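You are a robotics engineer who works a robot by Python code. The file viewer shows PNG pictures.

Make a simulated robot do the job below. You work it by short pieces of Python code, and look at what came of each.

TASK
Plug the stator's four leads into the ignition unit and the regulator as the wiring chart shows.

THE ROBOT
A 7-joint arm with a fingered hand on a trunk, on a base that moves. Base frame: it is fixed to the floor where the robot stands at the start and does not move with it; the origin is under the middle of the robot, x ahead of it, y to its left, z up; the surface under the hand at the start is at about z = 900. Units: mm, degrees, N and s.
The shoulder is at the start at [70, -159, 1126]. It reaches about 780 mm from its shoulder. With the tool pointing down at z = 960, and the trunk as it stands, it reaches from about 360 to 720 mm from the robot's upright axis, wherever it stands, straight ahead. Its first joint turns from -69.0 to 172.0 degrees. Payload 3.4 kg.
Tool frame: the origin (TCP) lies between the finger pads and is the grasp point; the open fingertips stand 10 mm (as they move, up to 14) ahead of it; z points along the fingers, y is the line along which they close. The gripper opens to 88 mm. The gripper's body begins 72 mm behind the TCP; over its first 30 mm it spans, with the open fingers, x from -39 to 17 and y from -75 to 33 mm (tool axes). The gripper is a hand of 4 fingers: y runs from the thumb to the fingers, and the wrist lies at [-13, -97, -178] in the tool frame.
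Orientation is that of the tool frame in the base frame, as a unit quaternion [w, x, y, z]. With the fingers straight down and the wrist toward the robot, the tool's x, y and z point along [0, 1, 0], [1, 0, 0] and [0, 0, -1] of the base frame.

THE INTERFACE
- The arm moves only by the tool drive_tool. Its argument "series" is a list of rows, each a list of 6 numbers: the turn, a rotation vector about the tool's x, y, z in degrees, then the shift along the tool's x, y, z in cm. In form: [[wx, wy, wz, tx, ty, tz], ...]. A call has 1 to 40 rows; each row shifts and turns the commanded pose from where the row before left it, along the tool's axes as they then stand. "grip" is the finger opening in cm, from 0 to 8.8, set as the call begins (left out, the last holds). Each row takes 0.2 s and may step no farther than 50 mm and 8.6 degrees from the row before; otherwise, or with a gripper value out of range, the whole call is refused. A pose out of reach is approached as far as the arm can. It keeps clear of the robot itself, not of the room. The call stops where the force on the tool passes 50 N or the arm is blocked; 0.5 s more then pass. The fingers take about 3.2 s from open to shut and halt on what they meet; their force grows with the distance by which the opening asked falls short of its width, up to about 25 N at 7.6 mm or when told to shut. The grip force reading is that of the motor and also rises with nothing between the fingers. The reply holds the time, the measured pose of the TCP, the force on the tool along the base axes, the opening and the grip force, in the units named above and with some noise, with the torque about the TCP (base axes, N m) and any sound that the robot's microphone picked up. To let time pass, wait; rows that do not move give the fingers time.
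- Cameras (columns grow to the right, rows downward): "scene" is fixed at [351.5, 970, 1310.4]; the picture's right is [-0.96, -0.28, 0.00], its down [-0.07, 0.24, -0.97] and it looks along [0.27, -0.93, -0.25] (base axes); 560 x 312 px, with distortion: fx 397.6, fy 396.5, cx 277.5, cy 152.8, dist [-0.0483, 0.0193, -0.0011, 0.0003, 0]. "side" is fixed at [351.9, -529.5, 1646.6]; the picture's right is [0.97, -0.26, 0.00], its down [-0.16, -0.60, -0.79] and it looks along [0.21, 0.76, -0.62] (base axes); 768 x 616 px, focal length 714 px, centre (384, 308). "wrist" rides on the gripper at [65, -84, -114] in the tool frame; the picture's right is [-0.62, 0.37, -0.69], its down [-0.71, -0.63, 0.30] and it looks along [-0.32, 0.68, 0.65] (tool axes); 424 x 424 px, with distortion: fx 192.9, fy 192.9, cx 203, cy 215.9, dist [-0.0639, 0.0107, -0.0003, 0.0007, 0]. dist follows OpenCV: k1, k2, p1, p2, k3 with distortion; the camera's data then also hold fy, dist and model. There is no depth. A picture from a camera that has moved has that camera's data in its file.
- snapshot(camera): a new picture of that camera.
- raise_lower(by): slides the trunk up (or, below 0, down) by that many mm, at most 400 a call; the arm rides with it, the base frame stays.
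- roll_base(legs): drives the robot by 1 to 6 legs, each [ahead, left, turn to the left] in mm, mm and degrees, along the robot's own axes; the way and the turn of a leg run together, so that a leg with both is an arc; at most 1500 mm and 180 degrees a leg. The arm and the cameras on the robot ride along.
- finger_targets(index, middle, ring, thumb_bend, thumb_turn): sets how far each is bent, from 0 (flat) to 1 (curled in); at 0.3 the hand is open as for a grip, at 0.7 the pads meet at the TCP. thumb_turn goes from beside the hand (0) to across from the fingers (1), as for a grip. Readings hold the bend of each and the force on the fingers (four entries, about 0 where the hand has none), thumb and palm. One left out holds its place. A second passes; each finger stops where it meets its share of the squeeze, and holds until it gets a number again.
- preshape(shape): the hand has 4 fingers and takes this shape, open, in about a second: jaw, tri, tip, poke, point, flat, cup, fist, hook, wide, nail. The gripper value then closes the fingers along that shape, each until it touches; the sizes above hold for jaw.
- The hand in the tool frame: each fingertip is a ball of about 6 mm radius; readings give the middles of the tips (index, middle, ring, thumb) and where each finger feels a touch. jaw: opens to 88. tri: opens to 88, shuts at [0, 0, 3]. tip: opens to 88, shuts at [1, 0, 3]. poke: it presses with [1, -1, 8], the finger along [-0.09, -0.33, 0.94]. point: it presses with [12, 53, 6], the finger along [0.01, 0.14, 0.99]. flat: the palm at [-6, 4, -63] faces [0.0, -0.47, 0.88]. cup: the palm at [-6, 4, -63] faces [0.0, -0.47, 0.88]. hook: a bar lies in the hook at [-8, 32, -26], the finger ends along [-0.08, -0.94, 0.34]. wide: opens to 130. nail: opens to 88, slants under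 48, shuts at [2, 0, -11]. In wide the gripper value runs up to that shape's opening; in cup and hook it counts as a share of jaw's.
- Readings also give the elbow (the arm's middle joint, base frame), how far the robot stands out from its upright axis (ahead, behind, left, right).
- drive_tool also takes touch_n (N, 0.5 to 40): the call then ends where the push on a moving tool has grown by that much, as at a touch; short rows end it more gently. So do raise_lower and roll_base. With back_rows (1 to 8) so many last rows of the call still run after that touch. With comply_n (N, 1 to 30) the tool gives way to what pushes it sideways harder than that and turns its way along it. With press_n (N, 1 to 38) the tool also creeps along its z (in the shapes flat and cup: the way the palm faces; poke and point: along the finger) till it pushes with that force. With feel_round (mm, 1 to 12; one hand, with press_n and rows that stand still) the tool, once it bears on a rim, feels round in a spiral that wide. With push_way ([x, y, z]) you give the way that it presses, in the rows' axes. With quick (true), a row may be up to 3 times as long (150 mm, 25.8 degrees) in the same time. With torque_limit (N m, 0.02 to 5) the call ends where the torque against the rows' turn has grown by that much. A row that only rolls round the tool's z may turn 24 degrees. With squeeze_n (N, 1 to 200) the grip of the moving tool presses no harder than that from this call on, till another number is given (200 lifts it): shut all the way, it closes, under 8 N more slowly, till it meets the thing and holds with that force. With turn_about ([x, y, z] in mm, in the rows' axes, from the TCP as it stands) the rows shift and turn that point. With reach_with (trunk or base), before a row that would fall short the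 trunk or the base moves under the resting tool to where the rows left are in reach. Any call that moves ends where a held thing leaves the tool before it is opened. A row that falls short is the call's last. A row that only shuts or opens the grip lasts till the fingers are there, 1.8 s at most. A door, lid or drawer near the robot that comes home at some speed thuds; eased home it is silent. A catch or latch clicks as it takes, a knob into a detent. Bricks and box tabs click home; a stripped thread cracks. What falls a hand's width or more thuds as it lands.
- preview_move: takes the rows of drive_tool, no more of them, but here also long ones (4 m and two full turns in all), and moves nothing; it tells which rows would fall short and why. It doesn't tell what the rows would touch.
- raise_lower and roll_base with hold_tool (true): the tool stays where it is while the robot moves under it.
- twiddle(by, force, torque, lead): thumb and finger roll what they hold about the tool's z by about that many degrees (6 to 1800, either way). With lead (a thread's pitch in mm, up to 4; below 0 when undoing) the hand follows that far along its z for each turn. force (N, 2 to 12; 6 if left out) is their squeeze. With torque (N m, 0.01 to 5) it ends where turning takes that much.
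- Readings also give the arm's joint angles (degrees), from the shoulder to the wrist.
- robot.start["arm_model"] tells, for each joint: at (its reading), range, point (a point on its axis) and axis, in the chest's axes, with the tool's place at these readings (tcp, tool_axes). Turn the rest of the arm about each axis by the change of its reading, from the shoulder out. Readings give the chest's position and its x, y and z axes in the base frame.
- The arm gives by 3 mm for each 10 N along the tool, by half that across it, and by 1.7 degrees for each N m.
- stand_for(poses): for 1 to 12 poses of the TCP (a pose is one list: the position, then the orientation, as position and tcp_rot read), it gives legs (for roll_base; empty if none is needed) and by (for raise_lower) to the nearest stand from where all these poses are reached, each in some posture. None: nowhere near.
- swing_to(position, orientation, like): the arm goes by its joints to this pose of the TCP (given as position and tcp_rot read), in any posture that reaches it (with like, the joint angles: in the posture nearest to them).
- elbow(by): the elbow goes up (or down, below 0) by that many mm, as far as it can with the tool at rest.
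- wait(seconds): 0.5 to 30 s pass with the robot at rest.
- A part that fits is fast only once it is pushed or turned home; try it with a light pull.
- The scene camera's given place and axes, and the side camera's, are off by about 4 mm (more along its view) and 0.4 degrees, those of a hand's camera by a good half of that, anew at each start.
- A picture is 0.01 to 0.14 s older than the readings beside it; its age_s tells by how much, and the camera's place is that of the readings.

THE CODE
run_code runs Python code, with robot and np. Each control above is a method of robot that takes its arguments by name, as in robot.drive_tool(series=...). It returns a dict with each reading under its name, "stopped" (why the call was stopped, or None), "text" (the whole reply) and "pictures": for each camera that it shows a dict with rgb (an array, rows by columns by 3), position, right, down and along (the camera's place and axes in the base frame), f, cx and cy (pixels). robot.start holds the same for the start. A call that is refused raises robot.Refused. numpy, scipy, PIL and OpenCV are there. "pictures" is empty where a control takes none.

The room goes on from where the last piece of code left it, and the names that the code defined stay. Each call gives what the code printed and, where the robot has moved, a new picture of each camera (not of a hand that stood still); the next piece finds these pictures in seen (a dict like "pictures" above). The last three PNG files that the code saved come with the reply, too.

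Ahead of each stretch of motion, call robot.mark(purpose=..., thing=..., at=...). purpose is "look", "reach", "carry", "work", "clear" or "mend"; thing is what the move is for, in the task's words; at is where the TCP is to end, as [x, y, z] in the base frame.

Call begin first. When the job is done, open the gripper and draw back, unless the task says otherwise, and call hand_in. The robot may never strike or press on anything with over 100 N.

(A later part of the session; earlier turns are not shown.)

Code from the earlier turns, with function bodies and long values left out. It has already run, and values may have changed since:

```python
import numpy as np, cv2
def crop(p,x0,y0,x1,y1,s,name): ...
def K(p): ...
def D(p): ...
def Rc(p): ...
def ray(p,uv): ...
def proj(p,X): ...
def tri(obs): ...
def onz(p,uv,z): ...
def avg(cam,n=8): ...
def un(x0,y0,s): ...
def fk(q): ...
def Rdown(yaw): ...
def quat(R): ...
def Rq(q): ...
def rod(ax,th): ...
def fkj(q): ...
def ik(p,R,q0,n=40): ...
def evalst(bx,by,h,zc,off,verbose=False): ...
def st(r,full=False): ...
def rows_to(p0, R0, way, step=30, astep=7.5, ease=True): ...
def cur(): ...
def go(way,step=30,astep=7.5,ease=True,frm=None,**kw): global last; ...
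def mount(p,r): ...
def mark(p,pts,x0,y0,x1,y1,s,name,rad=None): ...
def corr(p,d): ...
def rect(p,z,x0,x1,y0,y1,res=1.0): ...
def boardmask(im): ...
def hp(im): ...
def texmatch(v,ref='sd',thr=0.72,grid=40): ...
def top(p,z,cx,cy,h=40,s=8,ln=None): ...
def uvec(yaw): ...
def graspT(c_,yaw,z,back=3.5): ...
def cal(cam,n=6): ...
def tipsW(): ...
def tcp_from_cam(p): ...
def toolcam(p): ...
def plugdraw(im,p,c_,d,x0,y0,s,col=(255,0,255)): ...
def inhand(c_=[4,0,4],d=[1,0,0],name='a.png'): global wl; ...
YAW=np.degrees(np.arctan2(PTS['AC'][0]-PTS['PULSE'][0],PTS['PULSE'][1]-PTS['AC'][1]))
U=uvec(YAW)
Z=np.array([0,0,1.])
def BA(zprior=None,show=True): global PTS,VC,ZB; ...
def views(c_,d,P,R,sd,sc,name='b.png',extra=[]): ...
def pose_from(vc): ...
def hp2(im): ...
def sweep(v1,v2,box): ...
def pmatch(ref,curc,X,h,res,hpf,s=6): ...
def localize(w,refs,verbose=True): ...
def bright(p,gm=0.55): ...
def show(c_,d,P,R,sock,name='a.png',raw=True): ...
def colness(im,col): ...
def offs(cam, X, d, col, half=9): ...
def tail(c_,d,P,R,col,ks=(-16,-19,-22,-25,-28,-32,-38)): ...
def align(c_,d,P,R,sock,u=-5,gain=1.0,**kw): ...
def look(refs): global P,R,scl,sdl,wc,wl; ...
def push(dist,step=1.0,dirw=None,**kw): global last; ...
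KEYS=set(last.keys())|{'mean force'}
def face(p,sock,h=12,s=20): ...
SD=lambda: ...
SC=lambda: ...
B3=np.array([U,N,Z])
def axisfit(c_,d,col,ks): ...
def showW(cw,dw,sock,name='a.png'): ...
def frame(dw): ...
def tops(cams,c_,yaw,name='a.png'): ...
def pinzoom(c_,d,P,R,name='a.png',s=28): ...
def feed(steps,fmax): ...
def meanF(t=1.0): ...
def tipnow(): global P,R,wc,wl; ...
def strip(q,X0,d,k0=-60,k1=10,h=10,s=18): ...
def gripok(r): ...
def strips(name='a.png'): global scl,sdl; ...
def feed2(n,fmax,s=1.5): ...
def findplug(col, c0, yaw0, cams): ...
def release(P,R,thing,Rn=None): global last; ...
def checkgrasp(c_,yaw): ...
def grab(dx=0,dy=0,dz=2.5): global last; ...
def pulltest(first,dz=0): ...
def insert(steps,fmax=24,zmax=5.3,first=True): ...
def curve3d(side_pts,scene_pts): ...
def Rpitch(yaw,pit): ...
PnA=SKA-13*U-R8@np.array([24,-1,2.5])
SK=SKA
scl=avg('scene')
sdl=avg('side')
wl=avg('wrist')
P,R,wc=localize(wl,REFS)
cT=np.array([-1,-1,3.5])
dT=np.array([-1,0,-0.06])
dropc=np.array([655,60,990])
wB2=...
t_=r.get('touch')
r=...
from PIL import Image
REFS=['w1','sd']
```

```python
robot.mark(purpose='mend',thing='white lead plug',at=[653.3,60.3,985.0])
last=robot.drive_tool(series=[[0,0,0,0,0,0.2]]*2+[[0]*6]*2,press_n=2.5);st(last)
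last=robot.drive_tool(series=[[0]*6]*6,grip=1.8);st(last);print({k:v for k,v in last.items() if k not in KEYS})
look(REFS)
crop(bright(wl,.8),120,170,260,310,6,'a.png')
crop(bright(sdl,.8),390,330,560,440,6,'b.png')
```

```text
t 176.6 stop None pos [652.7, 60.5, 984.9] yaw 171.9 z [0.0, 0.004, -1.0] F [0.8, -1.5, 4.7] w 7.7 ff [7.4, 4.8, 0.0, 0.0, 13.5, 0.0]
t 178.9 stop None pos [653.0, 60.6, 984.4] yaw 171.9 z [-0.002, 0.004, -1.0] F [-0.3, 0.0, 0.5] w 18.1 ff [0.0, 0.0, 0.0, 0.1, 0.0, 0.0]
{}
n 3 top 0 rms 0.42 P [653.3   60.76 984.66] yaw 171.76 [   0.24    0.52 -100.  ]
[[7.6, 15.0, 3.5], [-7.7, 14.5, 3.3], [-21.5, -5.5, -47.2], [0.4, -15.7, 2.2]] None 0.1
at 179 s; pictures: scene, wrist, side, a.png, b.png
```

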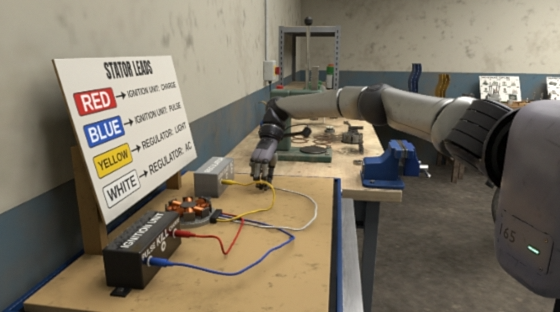

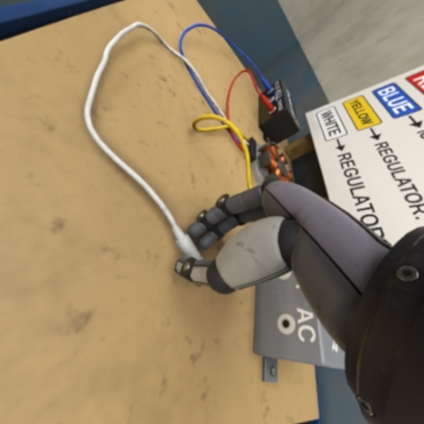

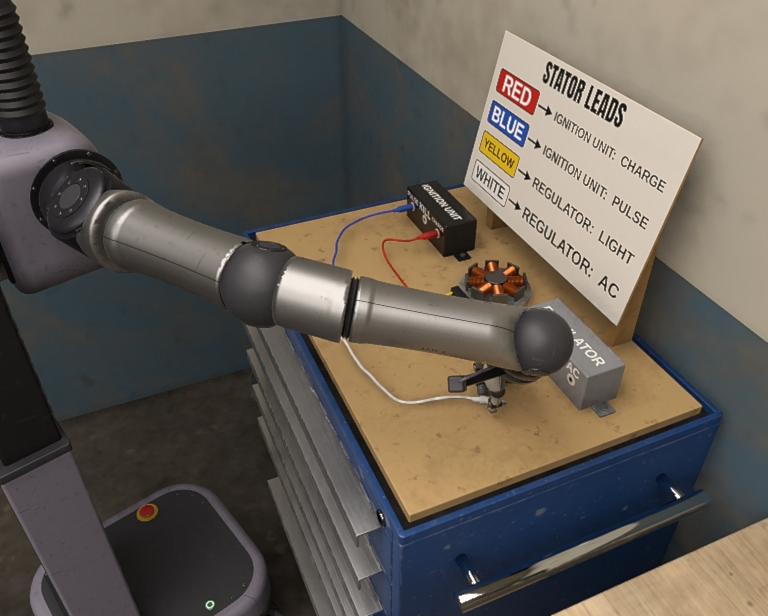

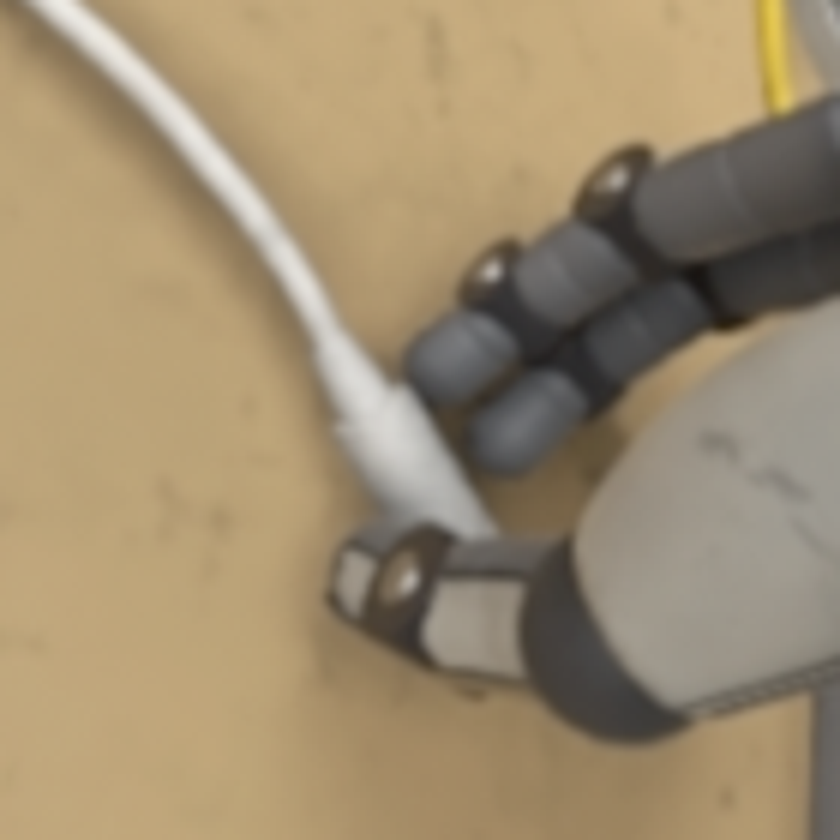

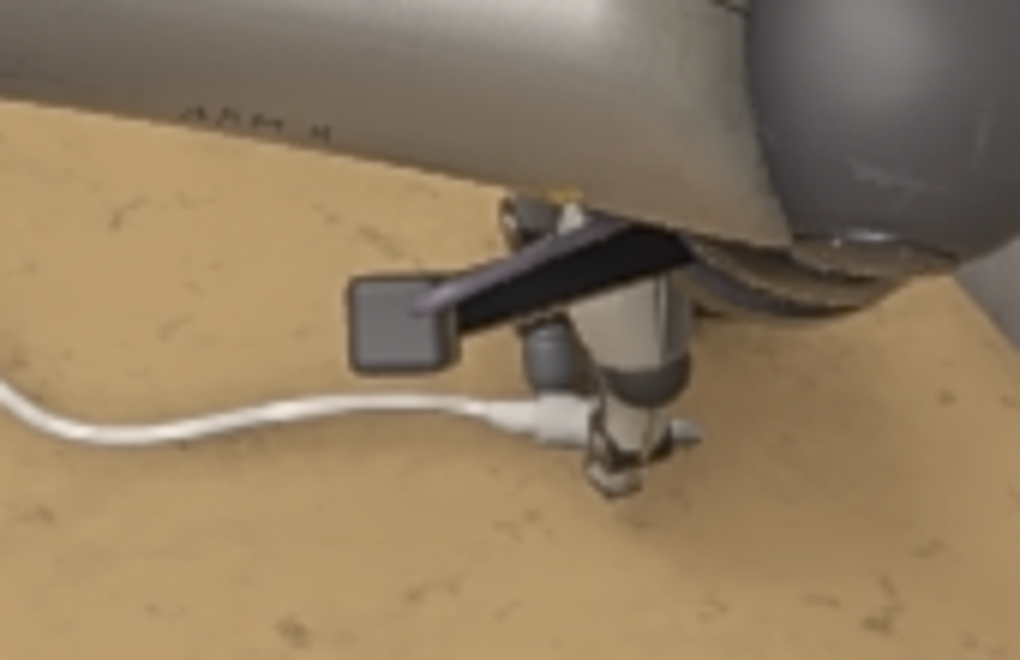

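```python
x,s=findplug('white',[652,60],-8,[wc,SD()]);print(x,s)
cW=np.array([x[0],x[1],ZB+5.5]);tops([wc,SD()],cW,x[2])
p0,R0=cur()
way=[(np.array([653,60.6,1003]),Rdown(170)),(np.array([652,60.6,1015]),Rdown(140)),(np.array([651,60.6,1018]),Rdown(80)),(np.array([650,60.6,1015]),Rdown(25)),(np.array([650,60,1006]),Rdown(-8))]
rows=rows_to(p0,R0,way,12,8.3,True);print(len(rows))
print(robot.preview_move(series=rows)['text'])
print(last['joints'] if 'joints' in last else last.keys())
```

```text
[652.3   60.16 -23.01] 0.382
25
every row is in reach
fingertips at the last pose, as now bent (base frame): [[656.0, 44.0, 1002.0], [641.0, 47.0, 1002.0], [631.0, 68.0, 1052.0], [653.0, 75.0, 1003.0]]
dict_keys(['stopped', 'text', 'time_s', 'position', 'tcp_rot', 'force', 'mean force', 'torque', 'gripper_width', 'finger_force', 'shape', 'bend', 'finger forces', 'fingertips', 'joint angles', 'elbow', "joints allow a turn about the tool's z of", 'trunk travel left (down, up)', 'robot x, y, heading', 'stands out', 'chest position', 'chest axes', 'pictures'])
at 179 s; pictures: scene, wrist, side, a.png
```

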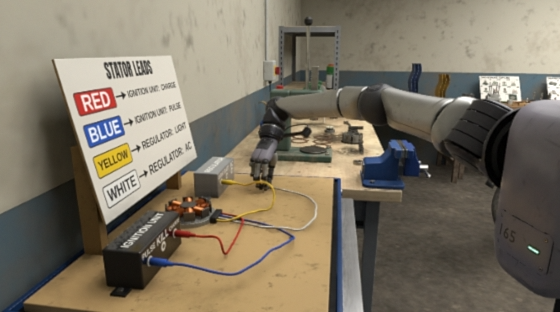

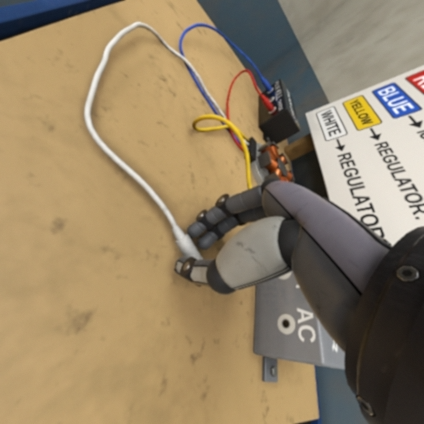

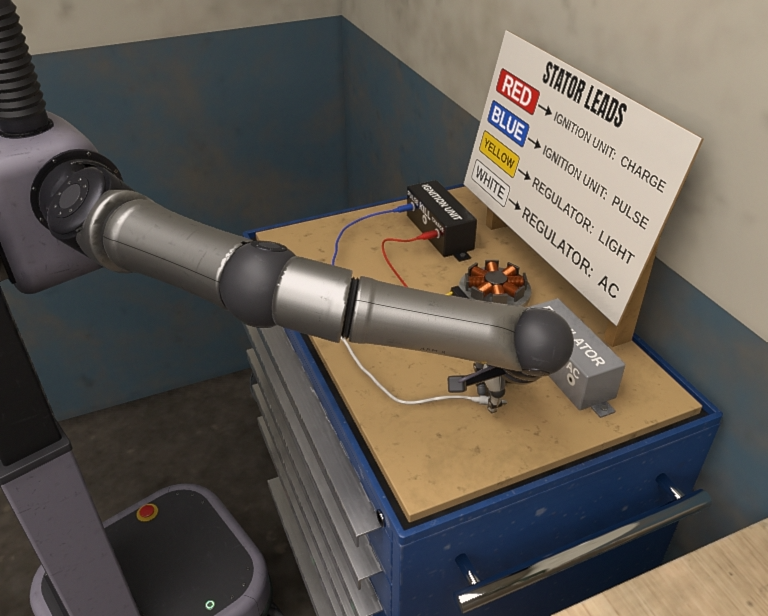

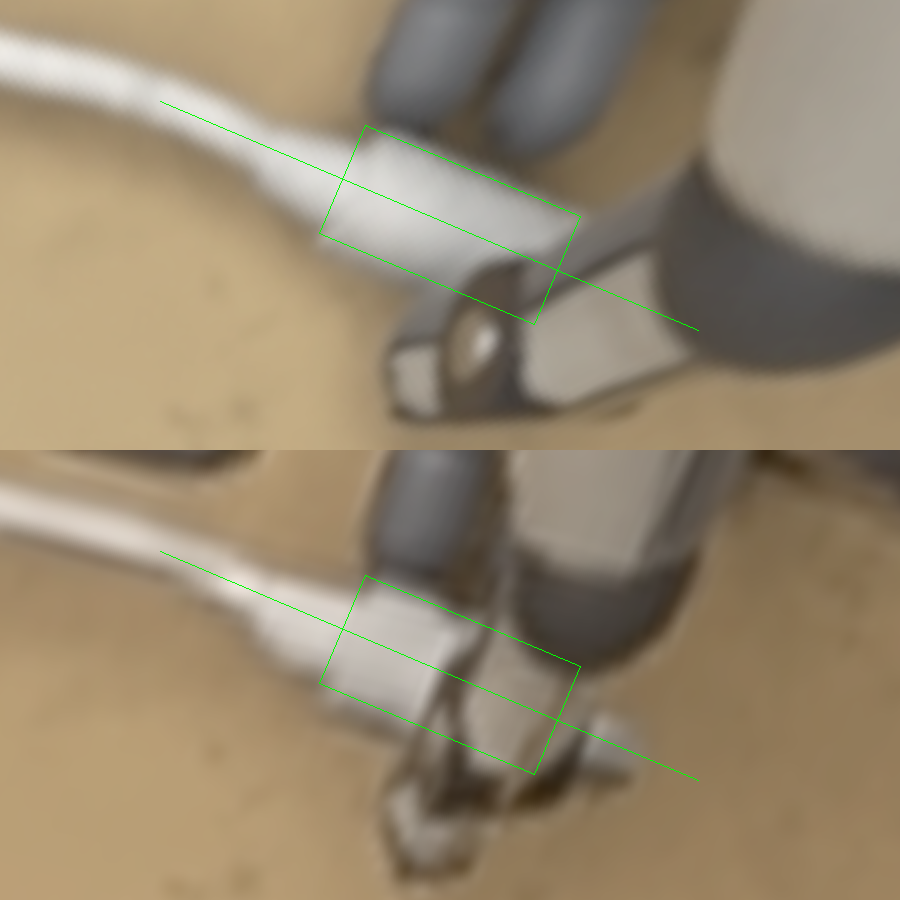

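```python
gp,gR=graspT(cW,-21,1004,2)
way=[(np.array([653,60.6,1003]),Rdown(168)),(np.array([652,60.6,1015]),Rdown(138)),(np.array([651,60.6,1018]),Rdown(75)),(np.array([650,60.6,1015]),Rdown(12)),(gp,gR)]
rows=rows_to(p0,R0,way+[(gp-[0,0,20],gR)],12,8.3,True);print(len(rows))
t=robot.preview_move(series=rows)['text'];print(t)
if t.startswith('every row'):
    robot.mark(purpose='reach',thing='white lead plug',at=[float(gp[0]),float(gp[1]),985.0])
    go(way,12,8.3,grip=2.2)
    look(REFS)
    x,s=findplug('white',cW[:2],-21,[wc]);print(x,s)
    x2,s=findplug('white',cW[:2],-21,[SD()]);print(x2,s)
    tops([wc,SD()],np.array([x[0],x[1],ZB+5.5]),x[2])
```

```text
28
every row is in reach
fingertips at the last pose, as now bent (base frame): [[652.0, 43.0, 980.0], [639.0, 49.0, 980.0], [633.0, 73.0, 1030.0], [657.0, 75.0, 981.0]]
t 185.4 stop None pos [651.1, 58.7, 1003.1] yaw -20.7 z [0.0, 0.002, -1.0] F [0.1, 0.4, 0.8] w 21.9 ff [0.0, 0.1, 0.1, 0.0, 0.1, 0.0]
n 10 top 0 rms 0.59 P [ 649.82   59.2  1002.53] yaw -20.79 [  -0.23    0.19 -100.  ]
[[7.3, 16.7, 3.4], [-7.2, 17.4, 2.7], [-21.5, -5.5, -47.2], [0.1, -17.1, 2.2]] None 0.0
[656.86  54.63 -21.55] 0.607
[665.13  75.71  17.98] 0.487
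at 185 s; pictures: scene, wrist, side, a.png
```

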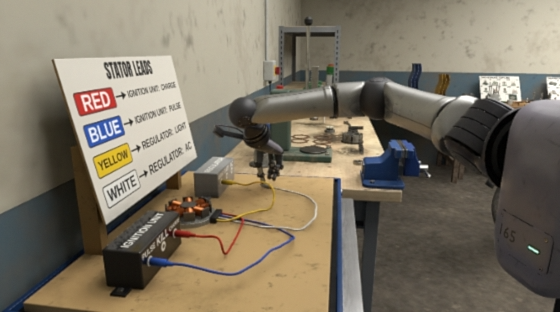

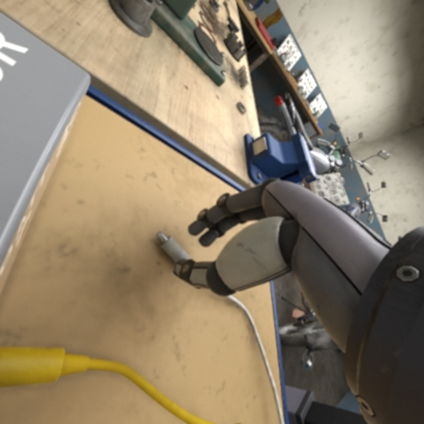

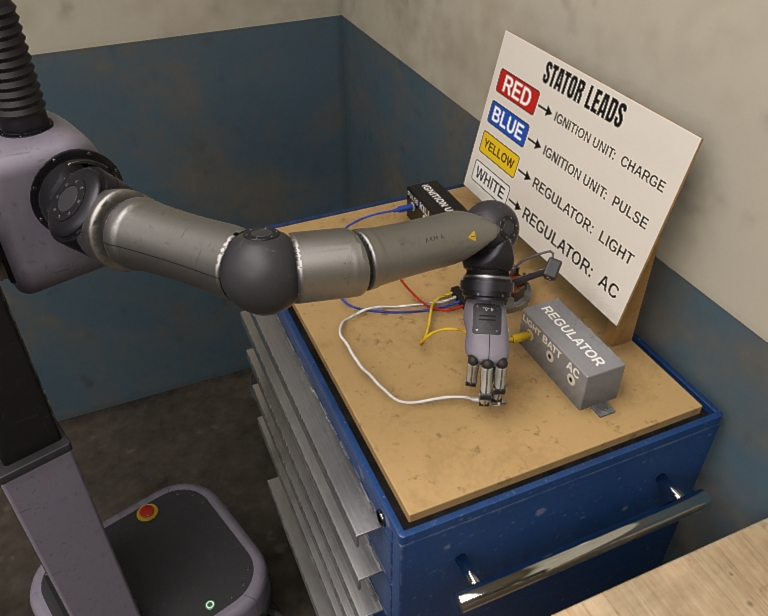

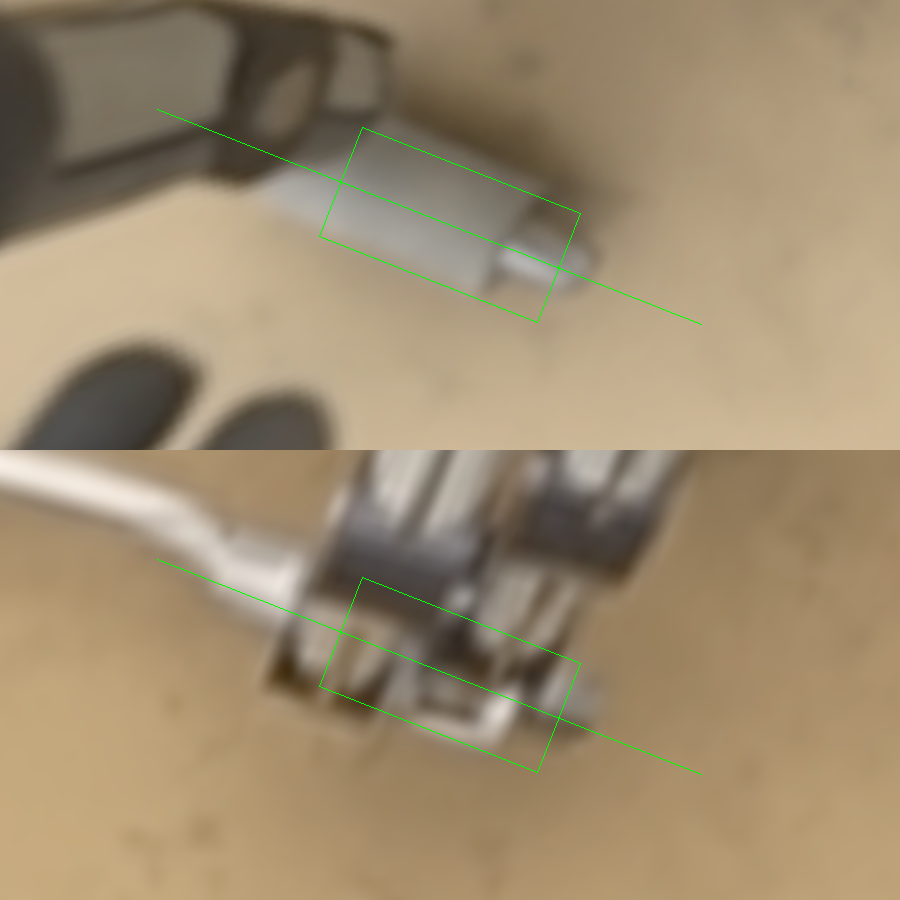

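```python
cW=np.array([652.9,58.4,ZB+5.5]);yW=-22
tops([wc,SD()],cW,yW,'b.png')
im=mark(bright(wc,.7),tipsW(),130,200,240,310,8,None)
Image.fromarray(plugdraw(im,wc,cW,uvec(yW),130,200,8)).save('a.png')
print(R.T@(cW-P))
```

```text
[ 3.22 -0.32 21.27]
at 185 s; pictures: b.png, a.png
```

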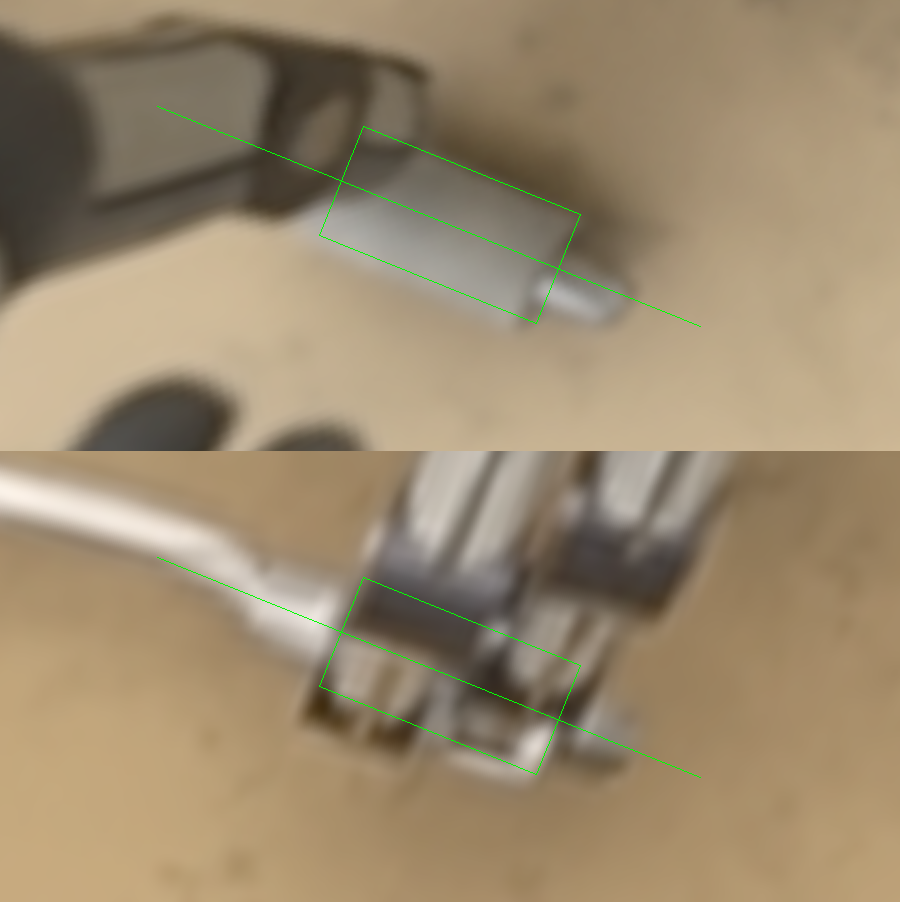

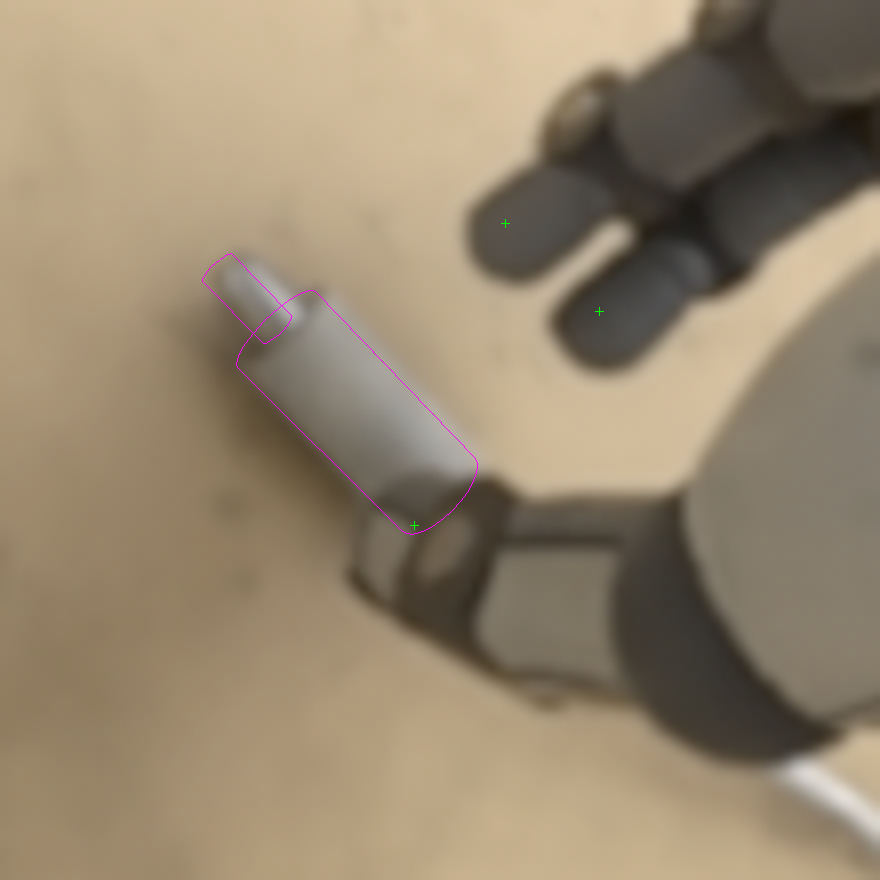

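```python
cW=np.array([652.5,58.2,ZB+5.5])
gp,gR=graspT(cW,yW,988.5,2.0)
go([(gp,gR)],step=6,frm=(P,R))
checkgrasp(cW,yW)
```

```text
t 186.8 stop None pos [652.3, 57.8, 989.6] yaw -21.8 z [0.001, -0.006, -1.0] F [-0.5, -0.4, 0.8] w 21.9 ff [0.0, 0.0, 0.0, 0.1, 0.1, 0.0]
n 10 top 0 rms 0.48 P [650.61  57.82 988.99] yaw -21.94 [  -0.27   -0.57 -100.  ]
[[7.3, 16.7, 3.4], [-7.2, 17.4, 2.7], [-21.5, -5.5, -47.2], [0.1, -17.1, 2.2]] None 0.1
plug in tool [ 1.62 -1.11  7.74]
at 187 s; pictures: scene, wrist, side, a.png
```

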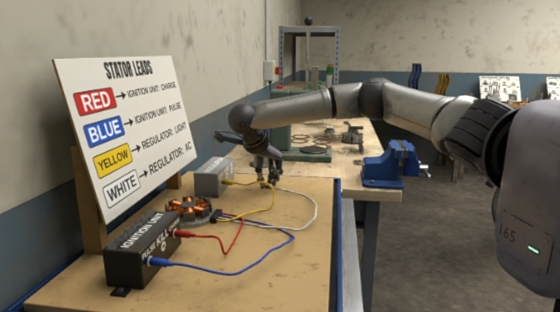

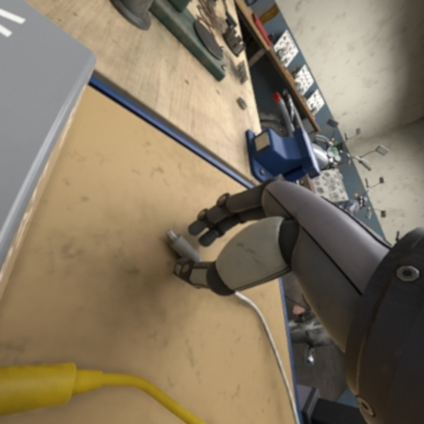

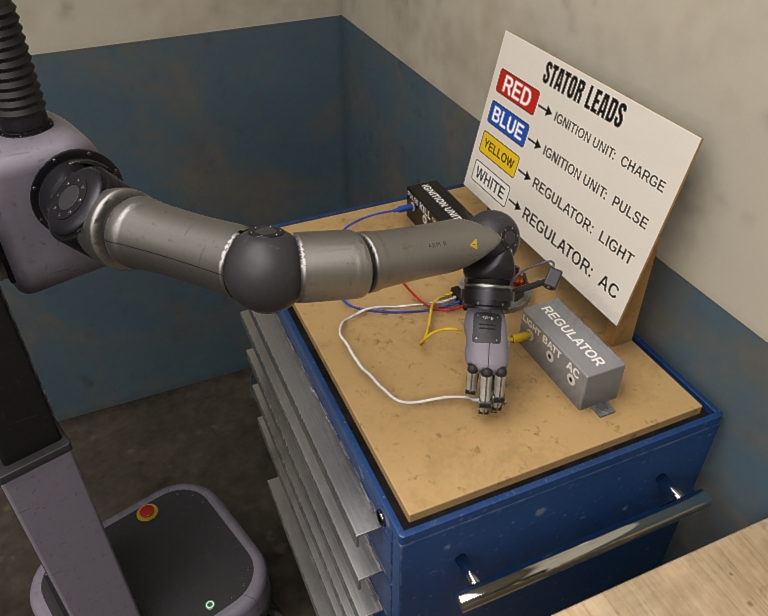

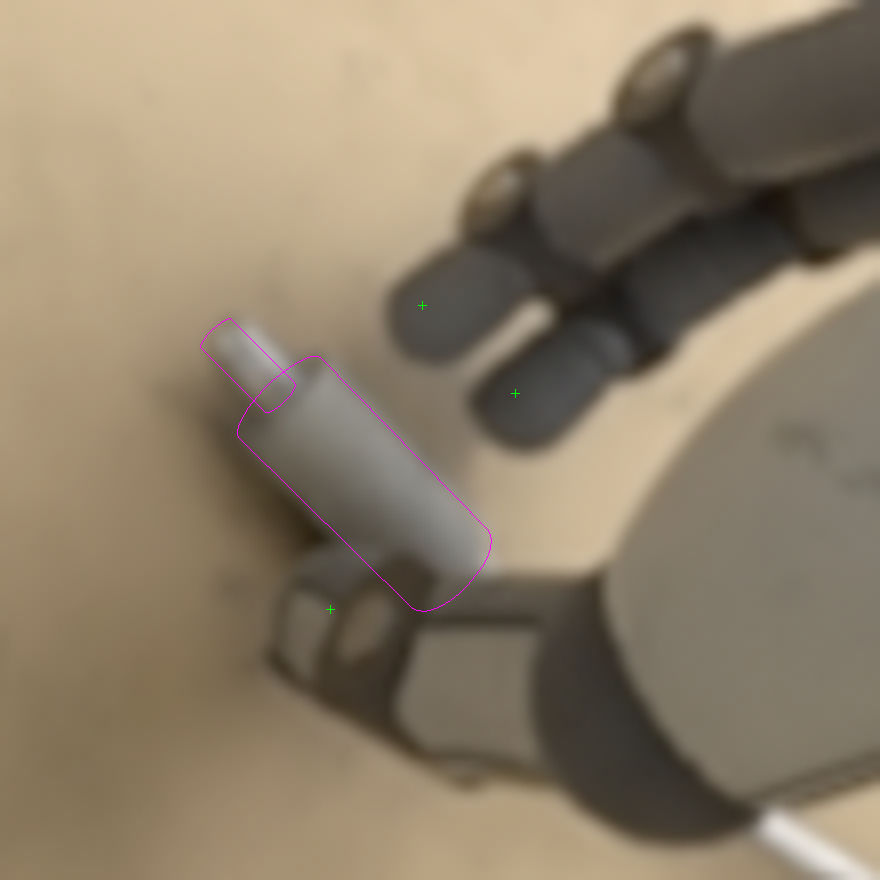

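```python
grab(-0.5,-0.3,3.0)
print(last['fingertips'])
cT=np.array([2,-1,3.0]);dT=np.array([1.,0,0])
inhand(cT,dT)
print(PnA, SK)
```

```text
t 188.6 stop None pos [650.8, 58.5, 985.4] yaw -21.9 z [0.006, -0.009, -1.0] F [1.4, -1.5, 11.4] w 17.0 ff [2.6, 2.1, 0.1, 0.0, 5.8, 0.0]
[[7.2, 17.1, 10.3], [-10.9, 14.0, 9.6], None, [2.1, -20.7, 9.8]]
t 191.1 stop None pos [650.5, 60.7, 984.3] yaw -21.9 z [0.002, -0.002, -1.0] F [-1.2, 0.9, 7.9] w 3.1 ff [12.0, 8.4, 0.0, 0.0, 19.6, 0.0]
[[7.9, 4.9, 4.8], [-5.8, 4.2, 2.4], None, [-0.1, -8.1, 4.0]] 17.9
[[8.0, 6.1, 4.4], [-6.2, 6.4, 2.7], [-20.4, -4.3, -54.5], [-0.4, -10.8, 3.2]]
[ 717.5    35.12 1012.21] [ 753.97   41.45 1009.71]
at 191 s; pictures: scene, wrist, side, a.png
```

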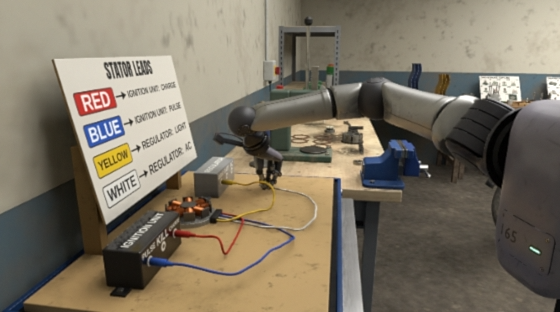

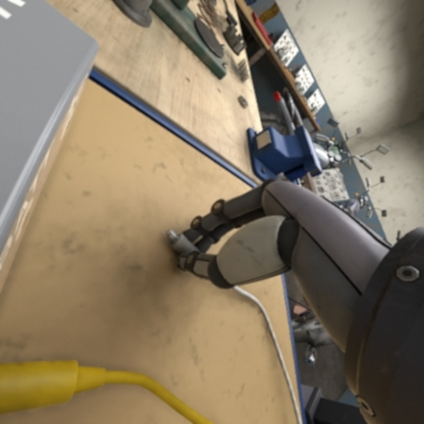

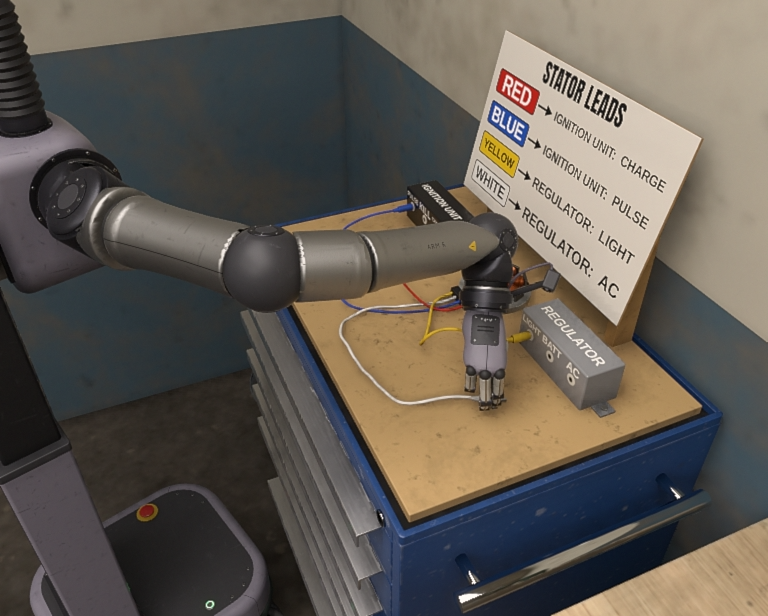

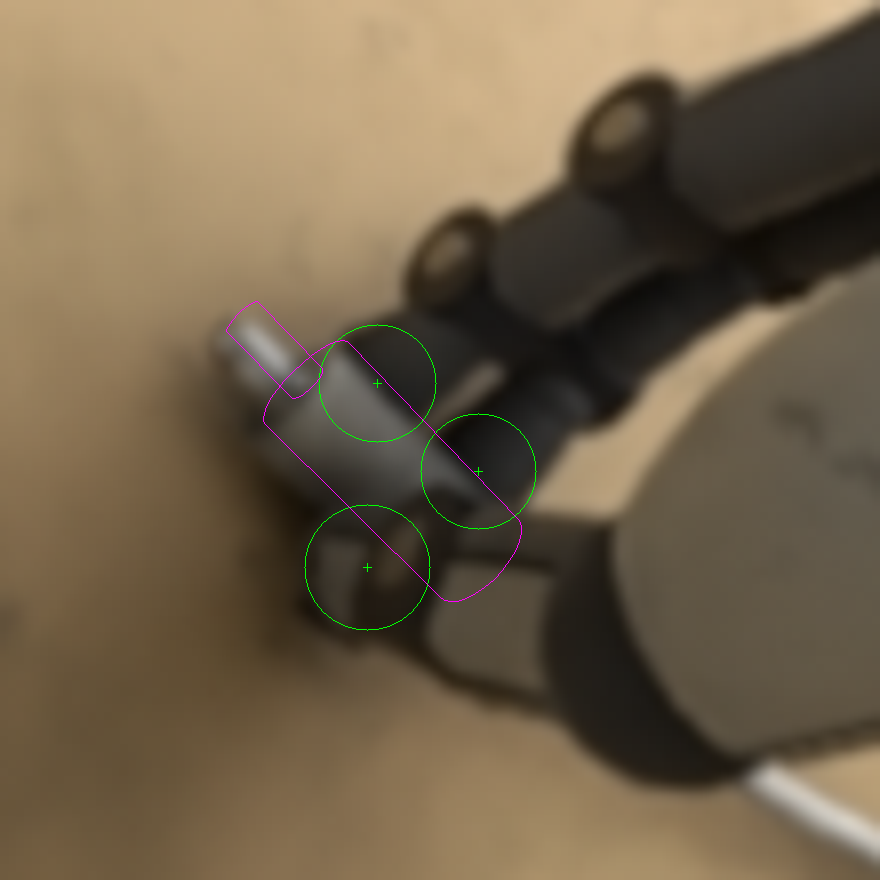

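```python
robot.mark(purpose='carry',thing='white lead plug to regulator AC',at=[float(v) for v in PnA])
p0,R0=cur()
go([(p0+[1,0,9],R0)],step=4)
print(last['fingertips'],last.get('touch'),last['finger_force'])
cT=np.array([2,-1.8,3.4]);inhand(cT,dT)
```

```text
t 192.3 stop None pos [652.3, 59.6, 990.2] yaw -21.8 z [0.003, -0.007, -1.0] F [0.1, -0.5, -0.2] w 2.8 ff [8.7, 8.2, 0.0, 0.0, 16.7, 0.0]
[[9.9, 7.0, 3.6], [-6.2, 6.4, 2.7], [-21.0, -2.9, -55.8], [-0.4, -10.8, 3.2]] [[8.6, 2.8, 3.8], [-6.1, 3.6, 4.4], None, [-0.5, -7.9, 4.2]] 18.1
at 192 s; pictures: scene, wrist, side, a.png
```

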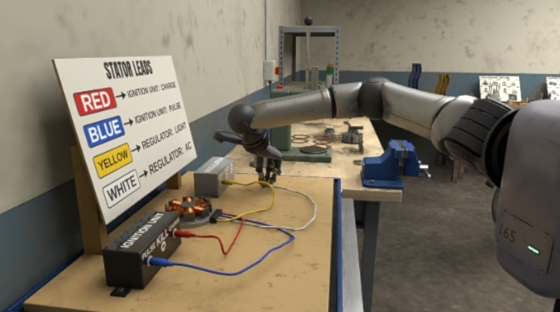

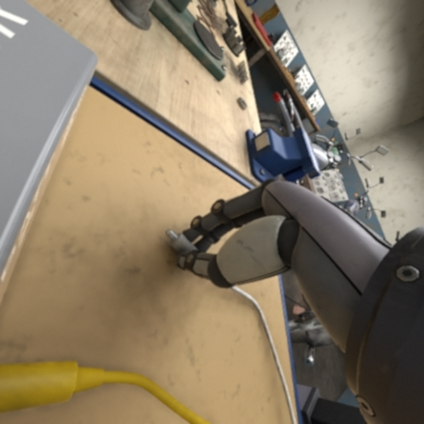

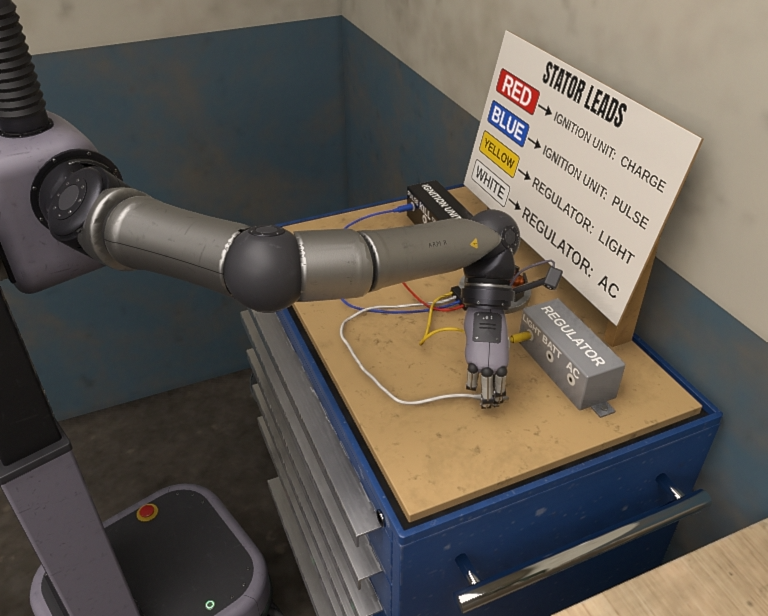

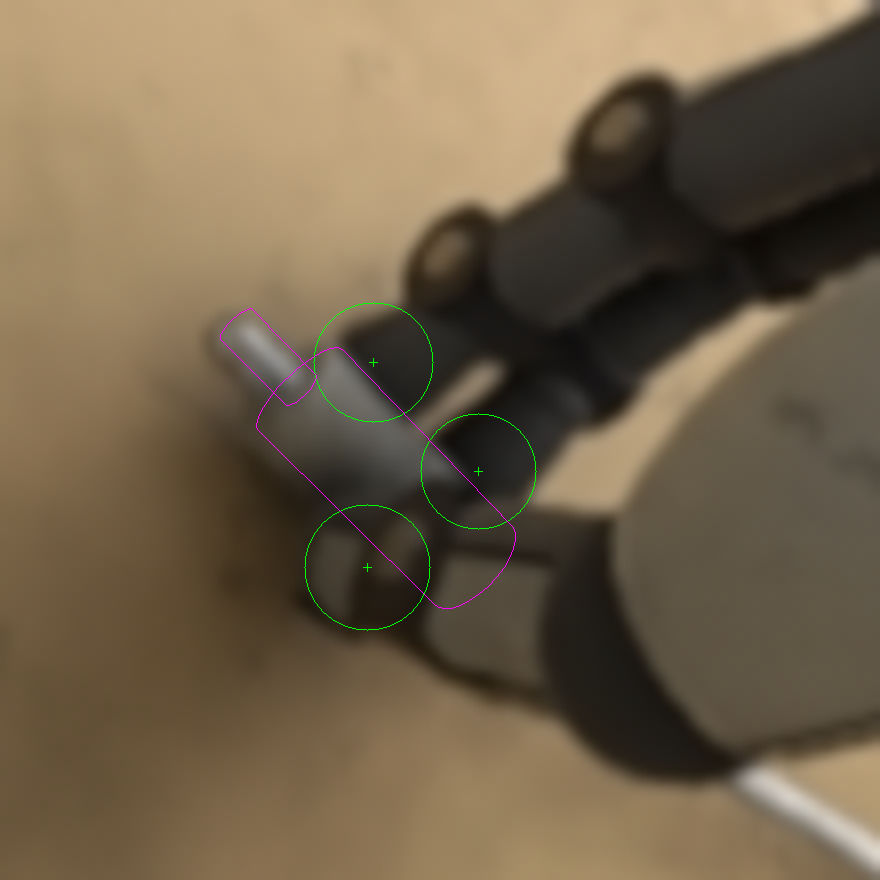

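```python
cT=np.array([2.5,-2.2,4.0])
Rn=Rpitch(YAW,1.0)
Pn=SK-12*U-Rn@(cT+22*dT)
p0,R0=cur();off=p0-np.array([650.6,59.6,989.7])
print(Pn,off)
way=[(p0+[10,-4,13],Rdown(-16)),(Pn+off-22*U+[0,2,0],Rdown(4)),(Pn+off,Rn)]
go(way,step=10,astep=5,squeeze_n=15,grip=0)
print({k:v for k,v in last.items() if k not in KEYS})
REFS=['w6','sd'];look(REFS)
show(cT,dT,P,R,SK)
```

```text
[ 718.1    33.99 1013.29] [1.7 0.  0.5]
t 194.9 stop None pos [720.2, 33.0, 1012.9] yaw 7.8 z [0.016, 0.005, -1.0] F [-0.9, -0.2, -0.9] w 3.4 ff [8.0, 7.1, 0.1, 0.1, 14.6, 0.0]
{}
n 12 top 4 rms 0.92 P [ 718.3    32.55 1012.76] yaw 7.80 [  1.6    0.73 -99.98]
[[6.9, 8.1, 3.6], [-7.4, 6.9, 2.8], [-21.0, -2.9, -55.8], [0.0, -11.1, 1.8]] [[6.9, 3.9, 4.1], [-6.7, 3.1, 3.9], None, [0.8, -6.9, 3.7]] 14.8
tip rel socket (u,n,z) [-12.    -1.65  -0.53] dir yaw/pitch [-0.5   0.97]
at 195 s; pictures: scene, wrist, side, a.png
```

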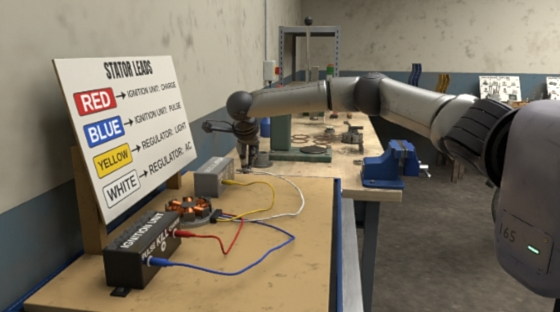

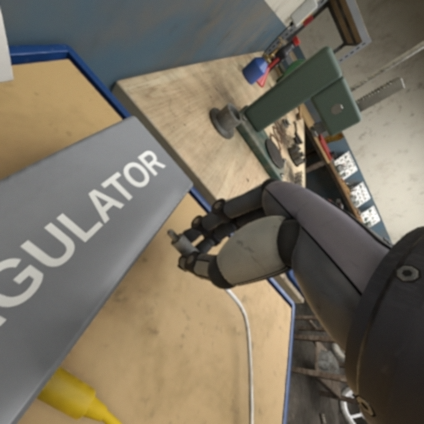

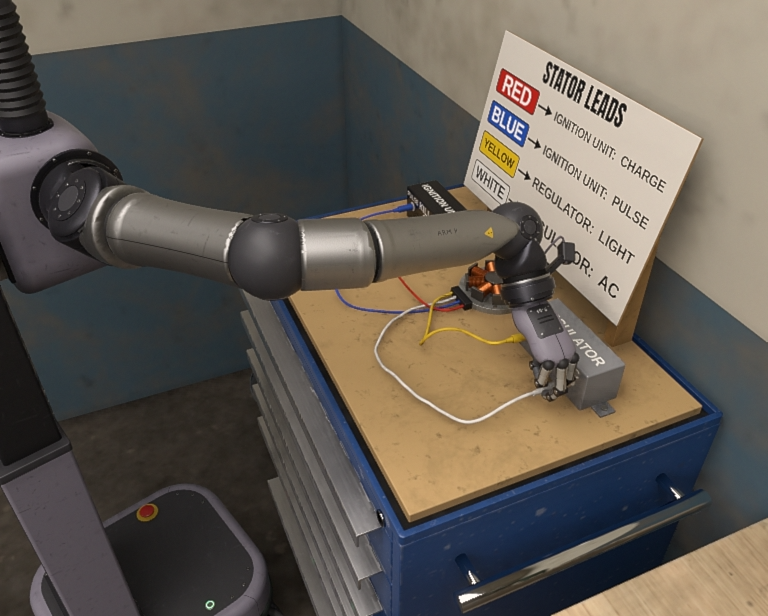

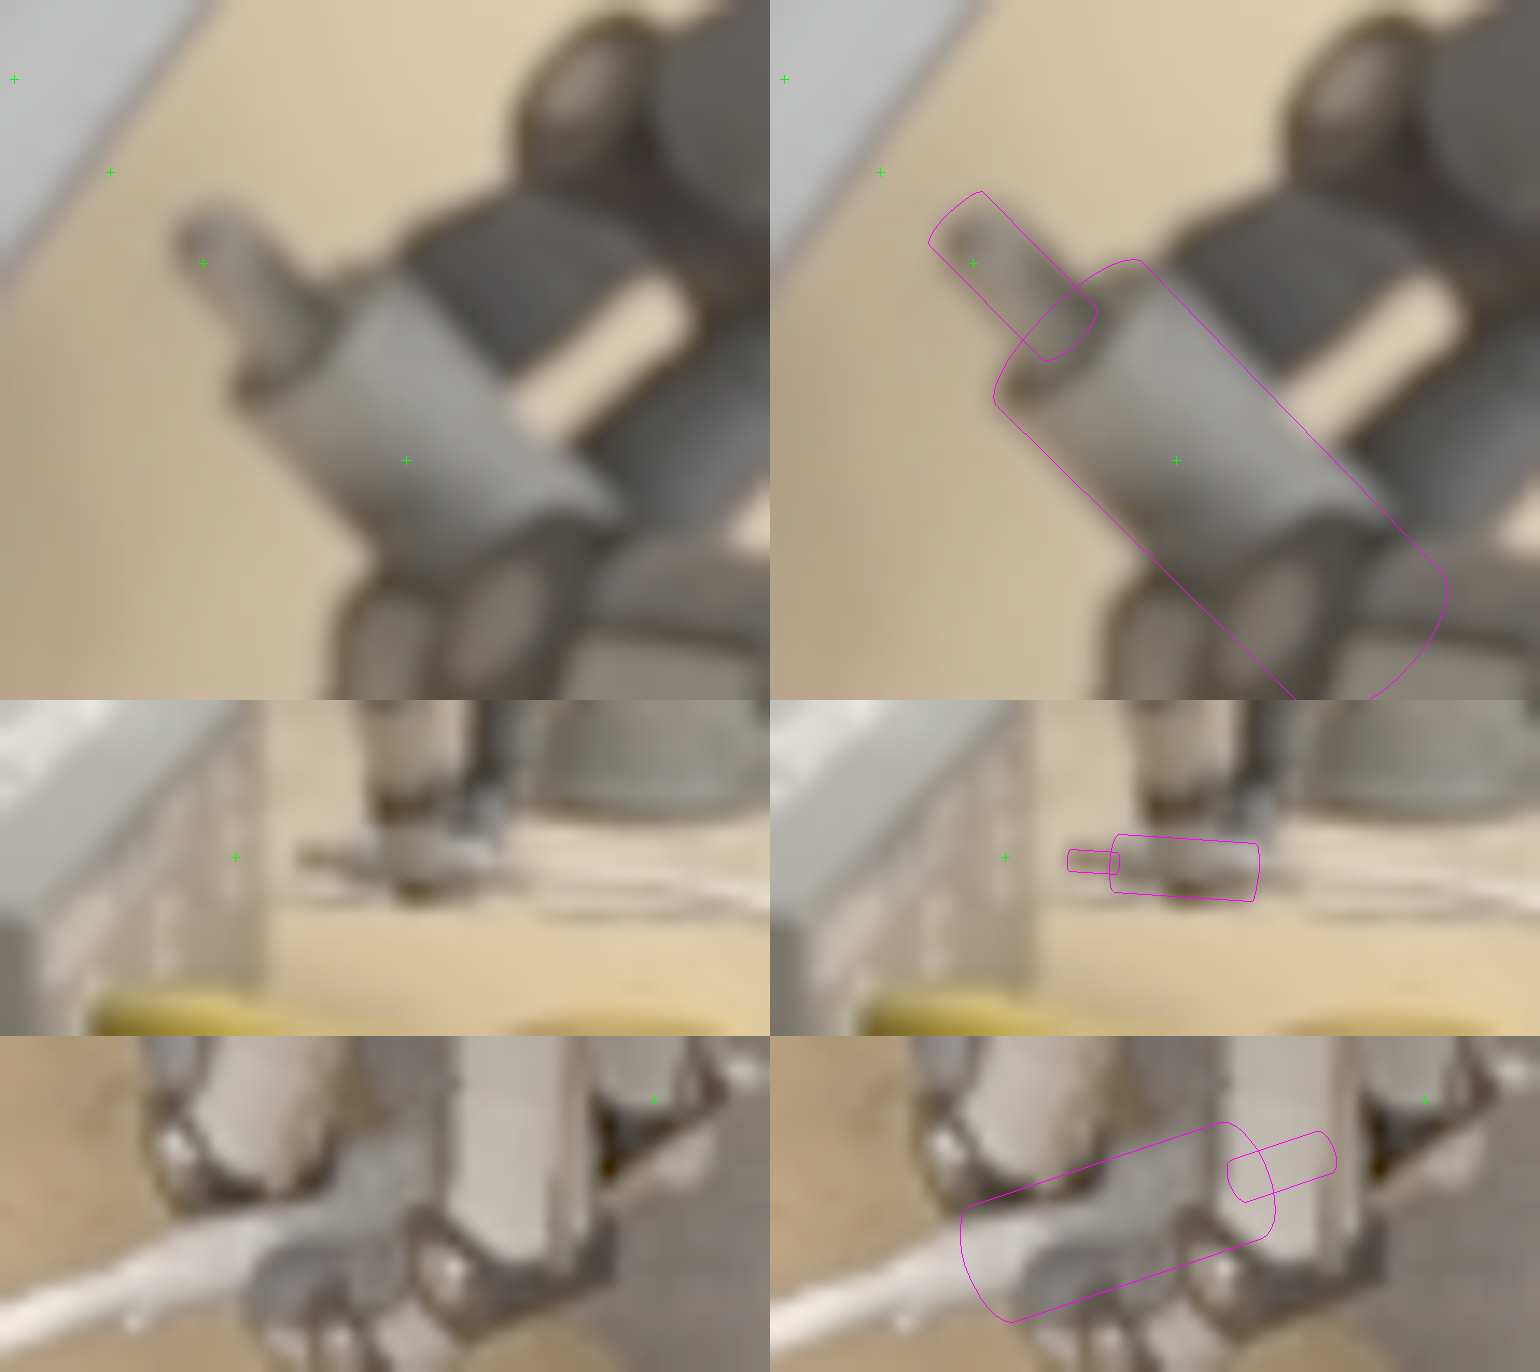

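```python
for refs in (['w6','sd'],['w1','sd'],['w6'],['w1'],['sd']):
    try:
        a,b,c=localize(wl,refs);print(refs,B3@(a+b@(cT+22*dT)-SK))
    except Exception as e: print(refs,e)
try: tail(cT,dT,P,R,'white')
except Exception as e: print(e)
scl=avg('scene',30);sdl=avg('side',20)
Image.fromarray(np.vstack([strip(SC(),SK,U),strip(SD(),SK,U)])).save('a.png')
```

```text
n 12 top 4 rms 0.92 P [ 718.3    32.55 1012.76] yaw 7.80 [  1.6    0.73 -99.98]
['w6', 'sd'] [-12.    -1.65  -0.53]
n 12 top 4 rms 0.63 P [ 718.1    32.6  1012.83] yaw 7.75 [  1.65   0.65 -99.98]
['w1', 'sd'] [-12.19  -1.6   -0.45]
n 6 top 2 rms 0.8 P [ 718.5    32.53 1012.85] yaw 7.92 [  1.64   0.72 -99.98]
['w6'] [-11.81  -1.65  -0.43]
n 6 top 2 rms 0.61 P [ 718.13   32.58 1012.86] yaw 7.80 [  1.57   0.7  -99.99]
['w1'] [-12.16  -1.59  -0.43]
n 6 top 2 rms 0.59 P [ 718.08   32.5  1012.59] yaw 7.68 [  1.58   0.79 -99.98]
['sd'] [-12.22  -1.72  -0.7 ]
-16 side 0.8 (w 6.2) scene 4.3 (w 8.4) tool [-13.5   -0.19   0.1 ]
-19 side 0.7 (w 5.6) scene 4.6 (w 8.4) tool [-16.5    0.12  -0.08]
-22 side 0.3 (w 5.6) scene 4.9 (w 8.4) tool [-19.5    0.78  -0.21]
-25 side 0.7 (w 3.8) scene 2.0 (w 14.2) tool [-22.5   -1.63   2.12]
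-28 side 0.9 (w 3.8) scene 1.8 (w 14.6) tool [-25.5   -1.99   2.21]
-32 side 0.9 (w 3.8) scene 1.9 (w 14.2) tool [-29.5   -1.89   2.12]
-38 side 0.7 (w 3.6) scene 2.3 (w 10.4) tool [-35.5   -1.39   1.84]
at 195 s; pictures: a.png
```

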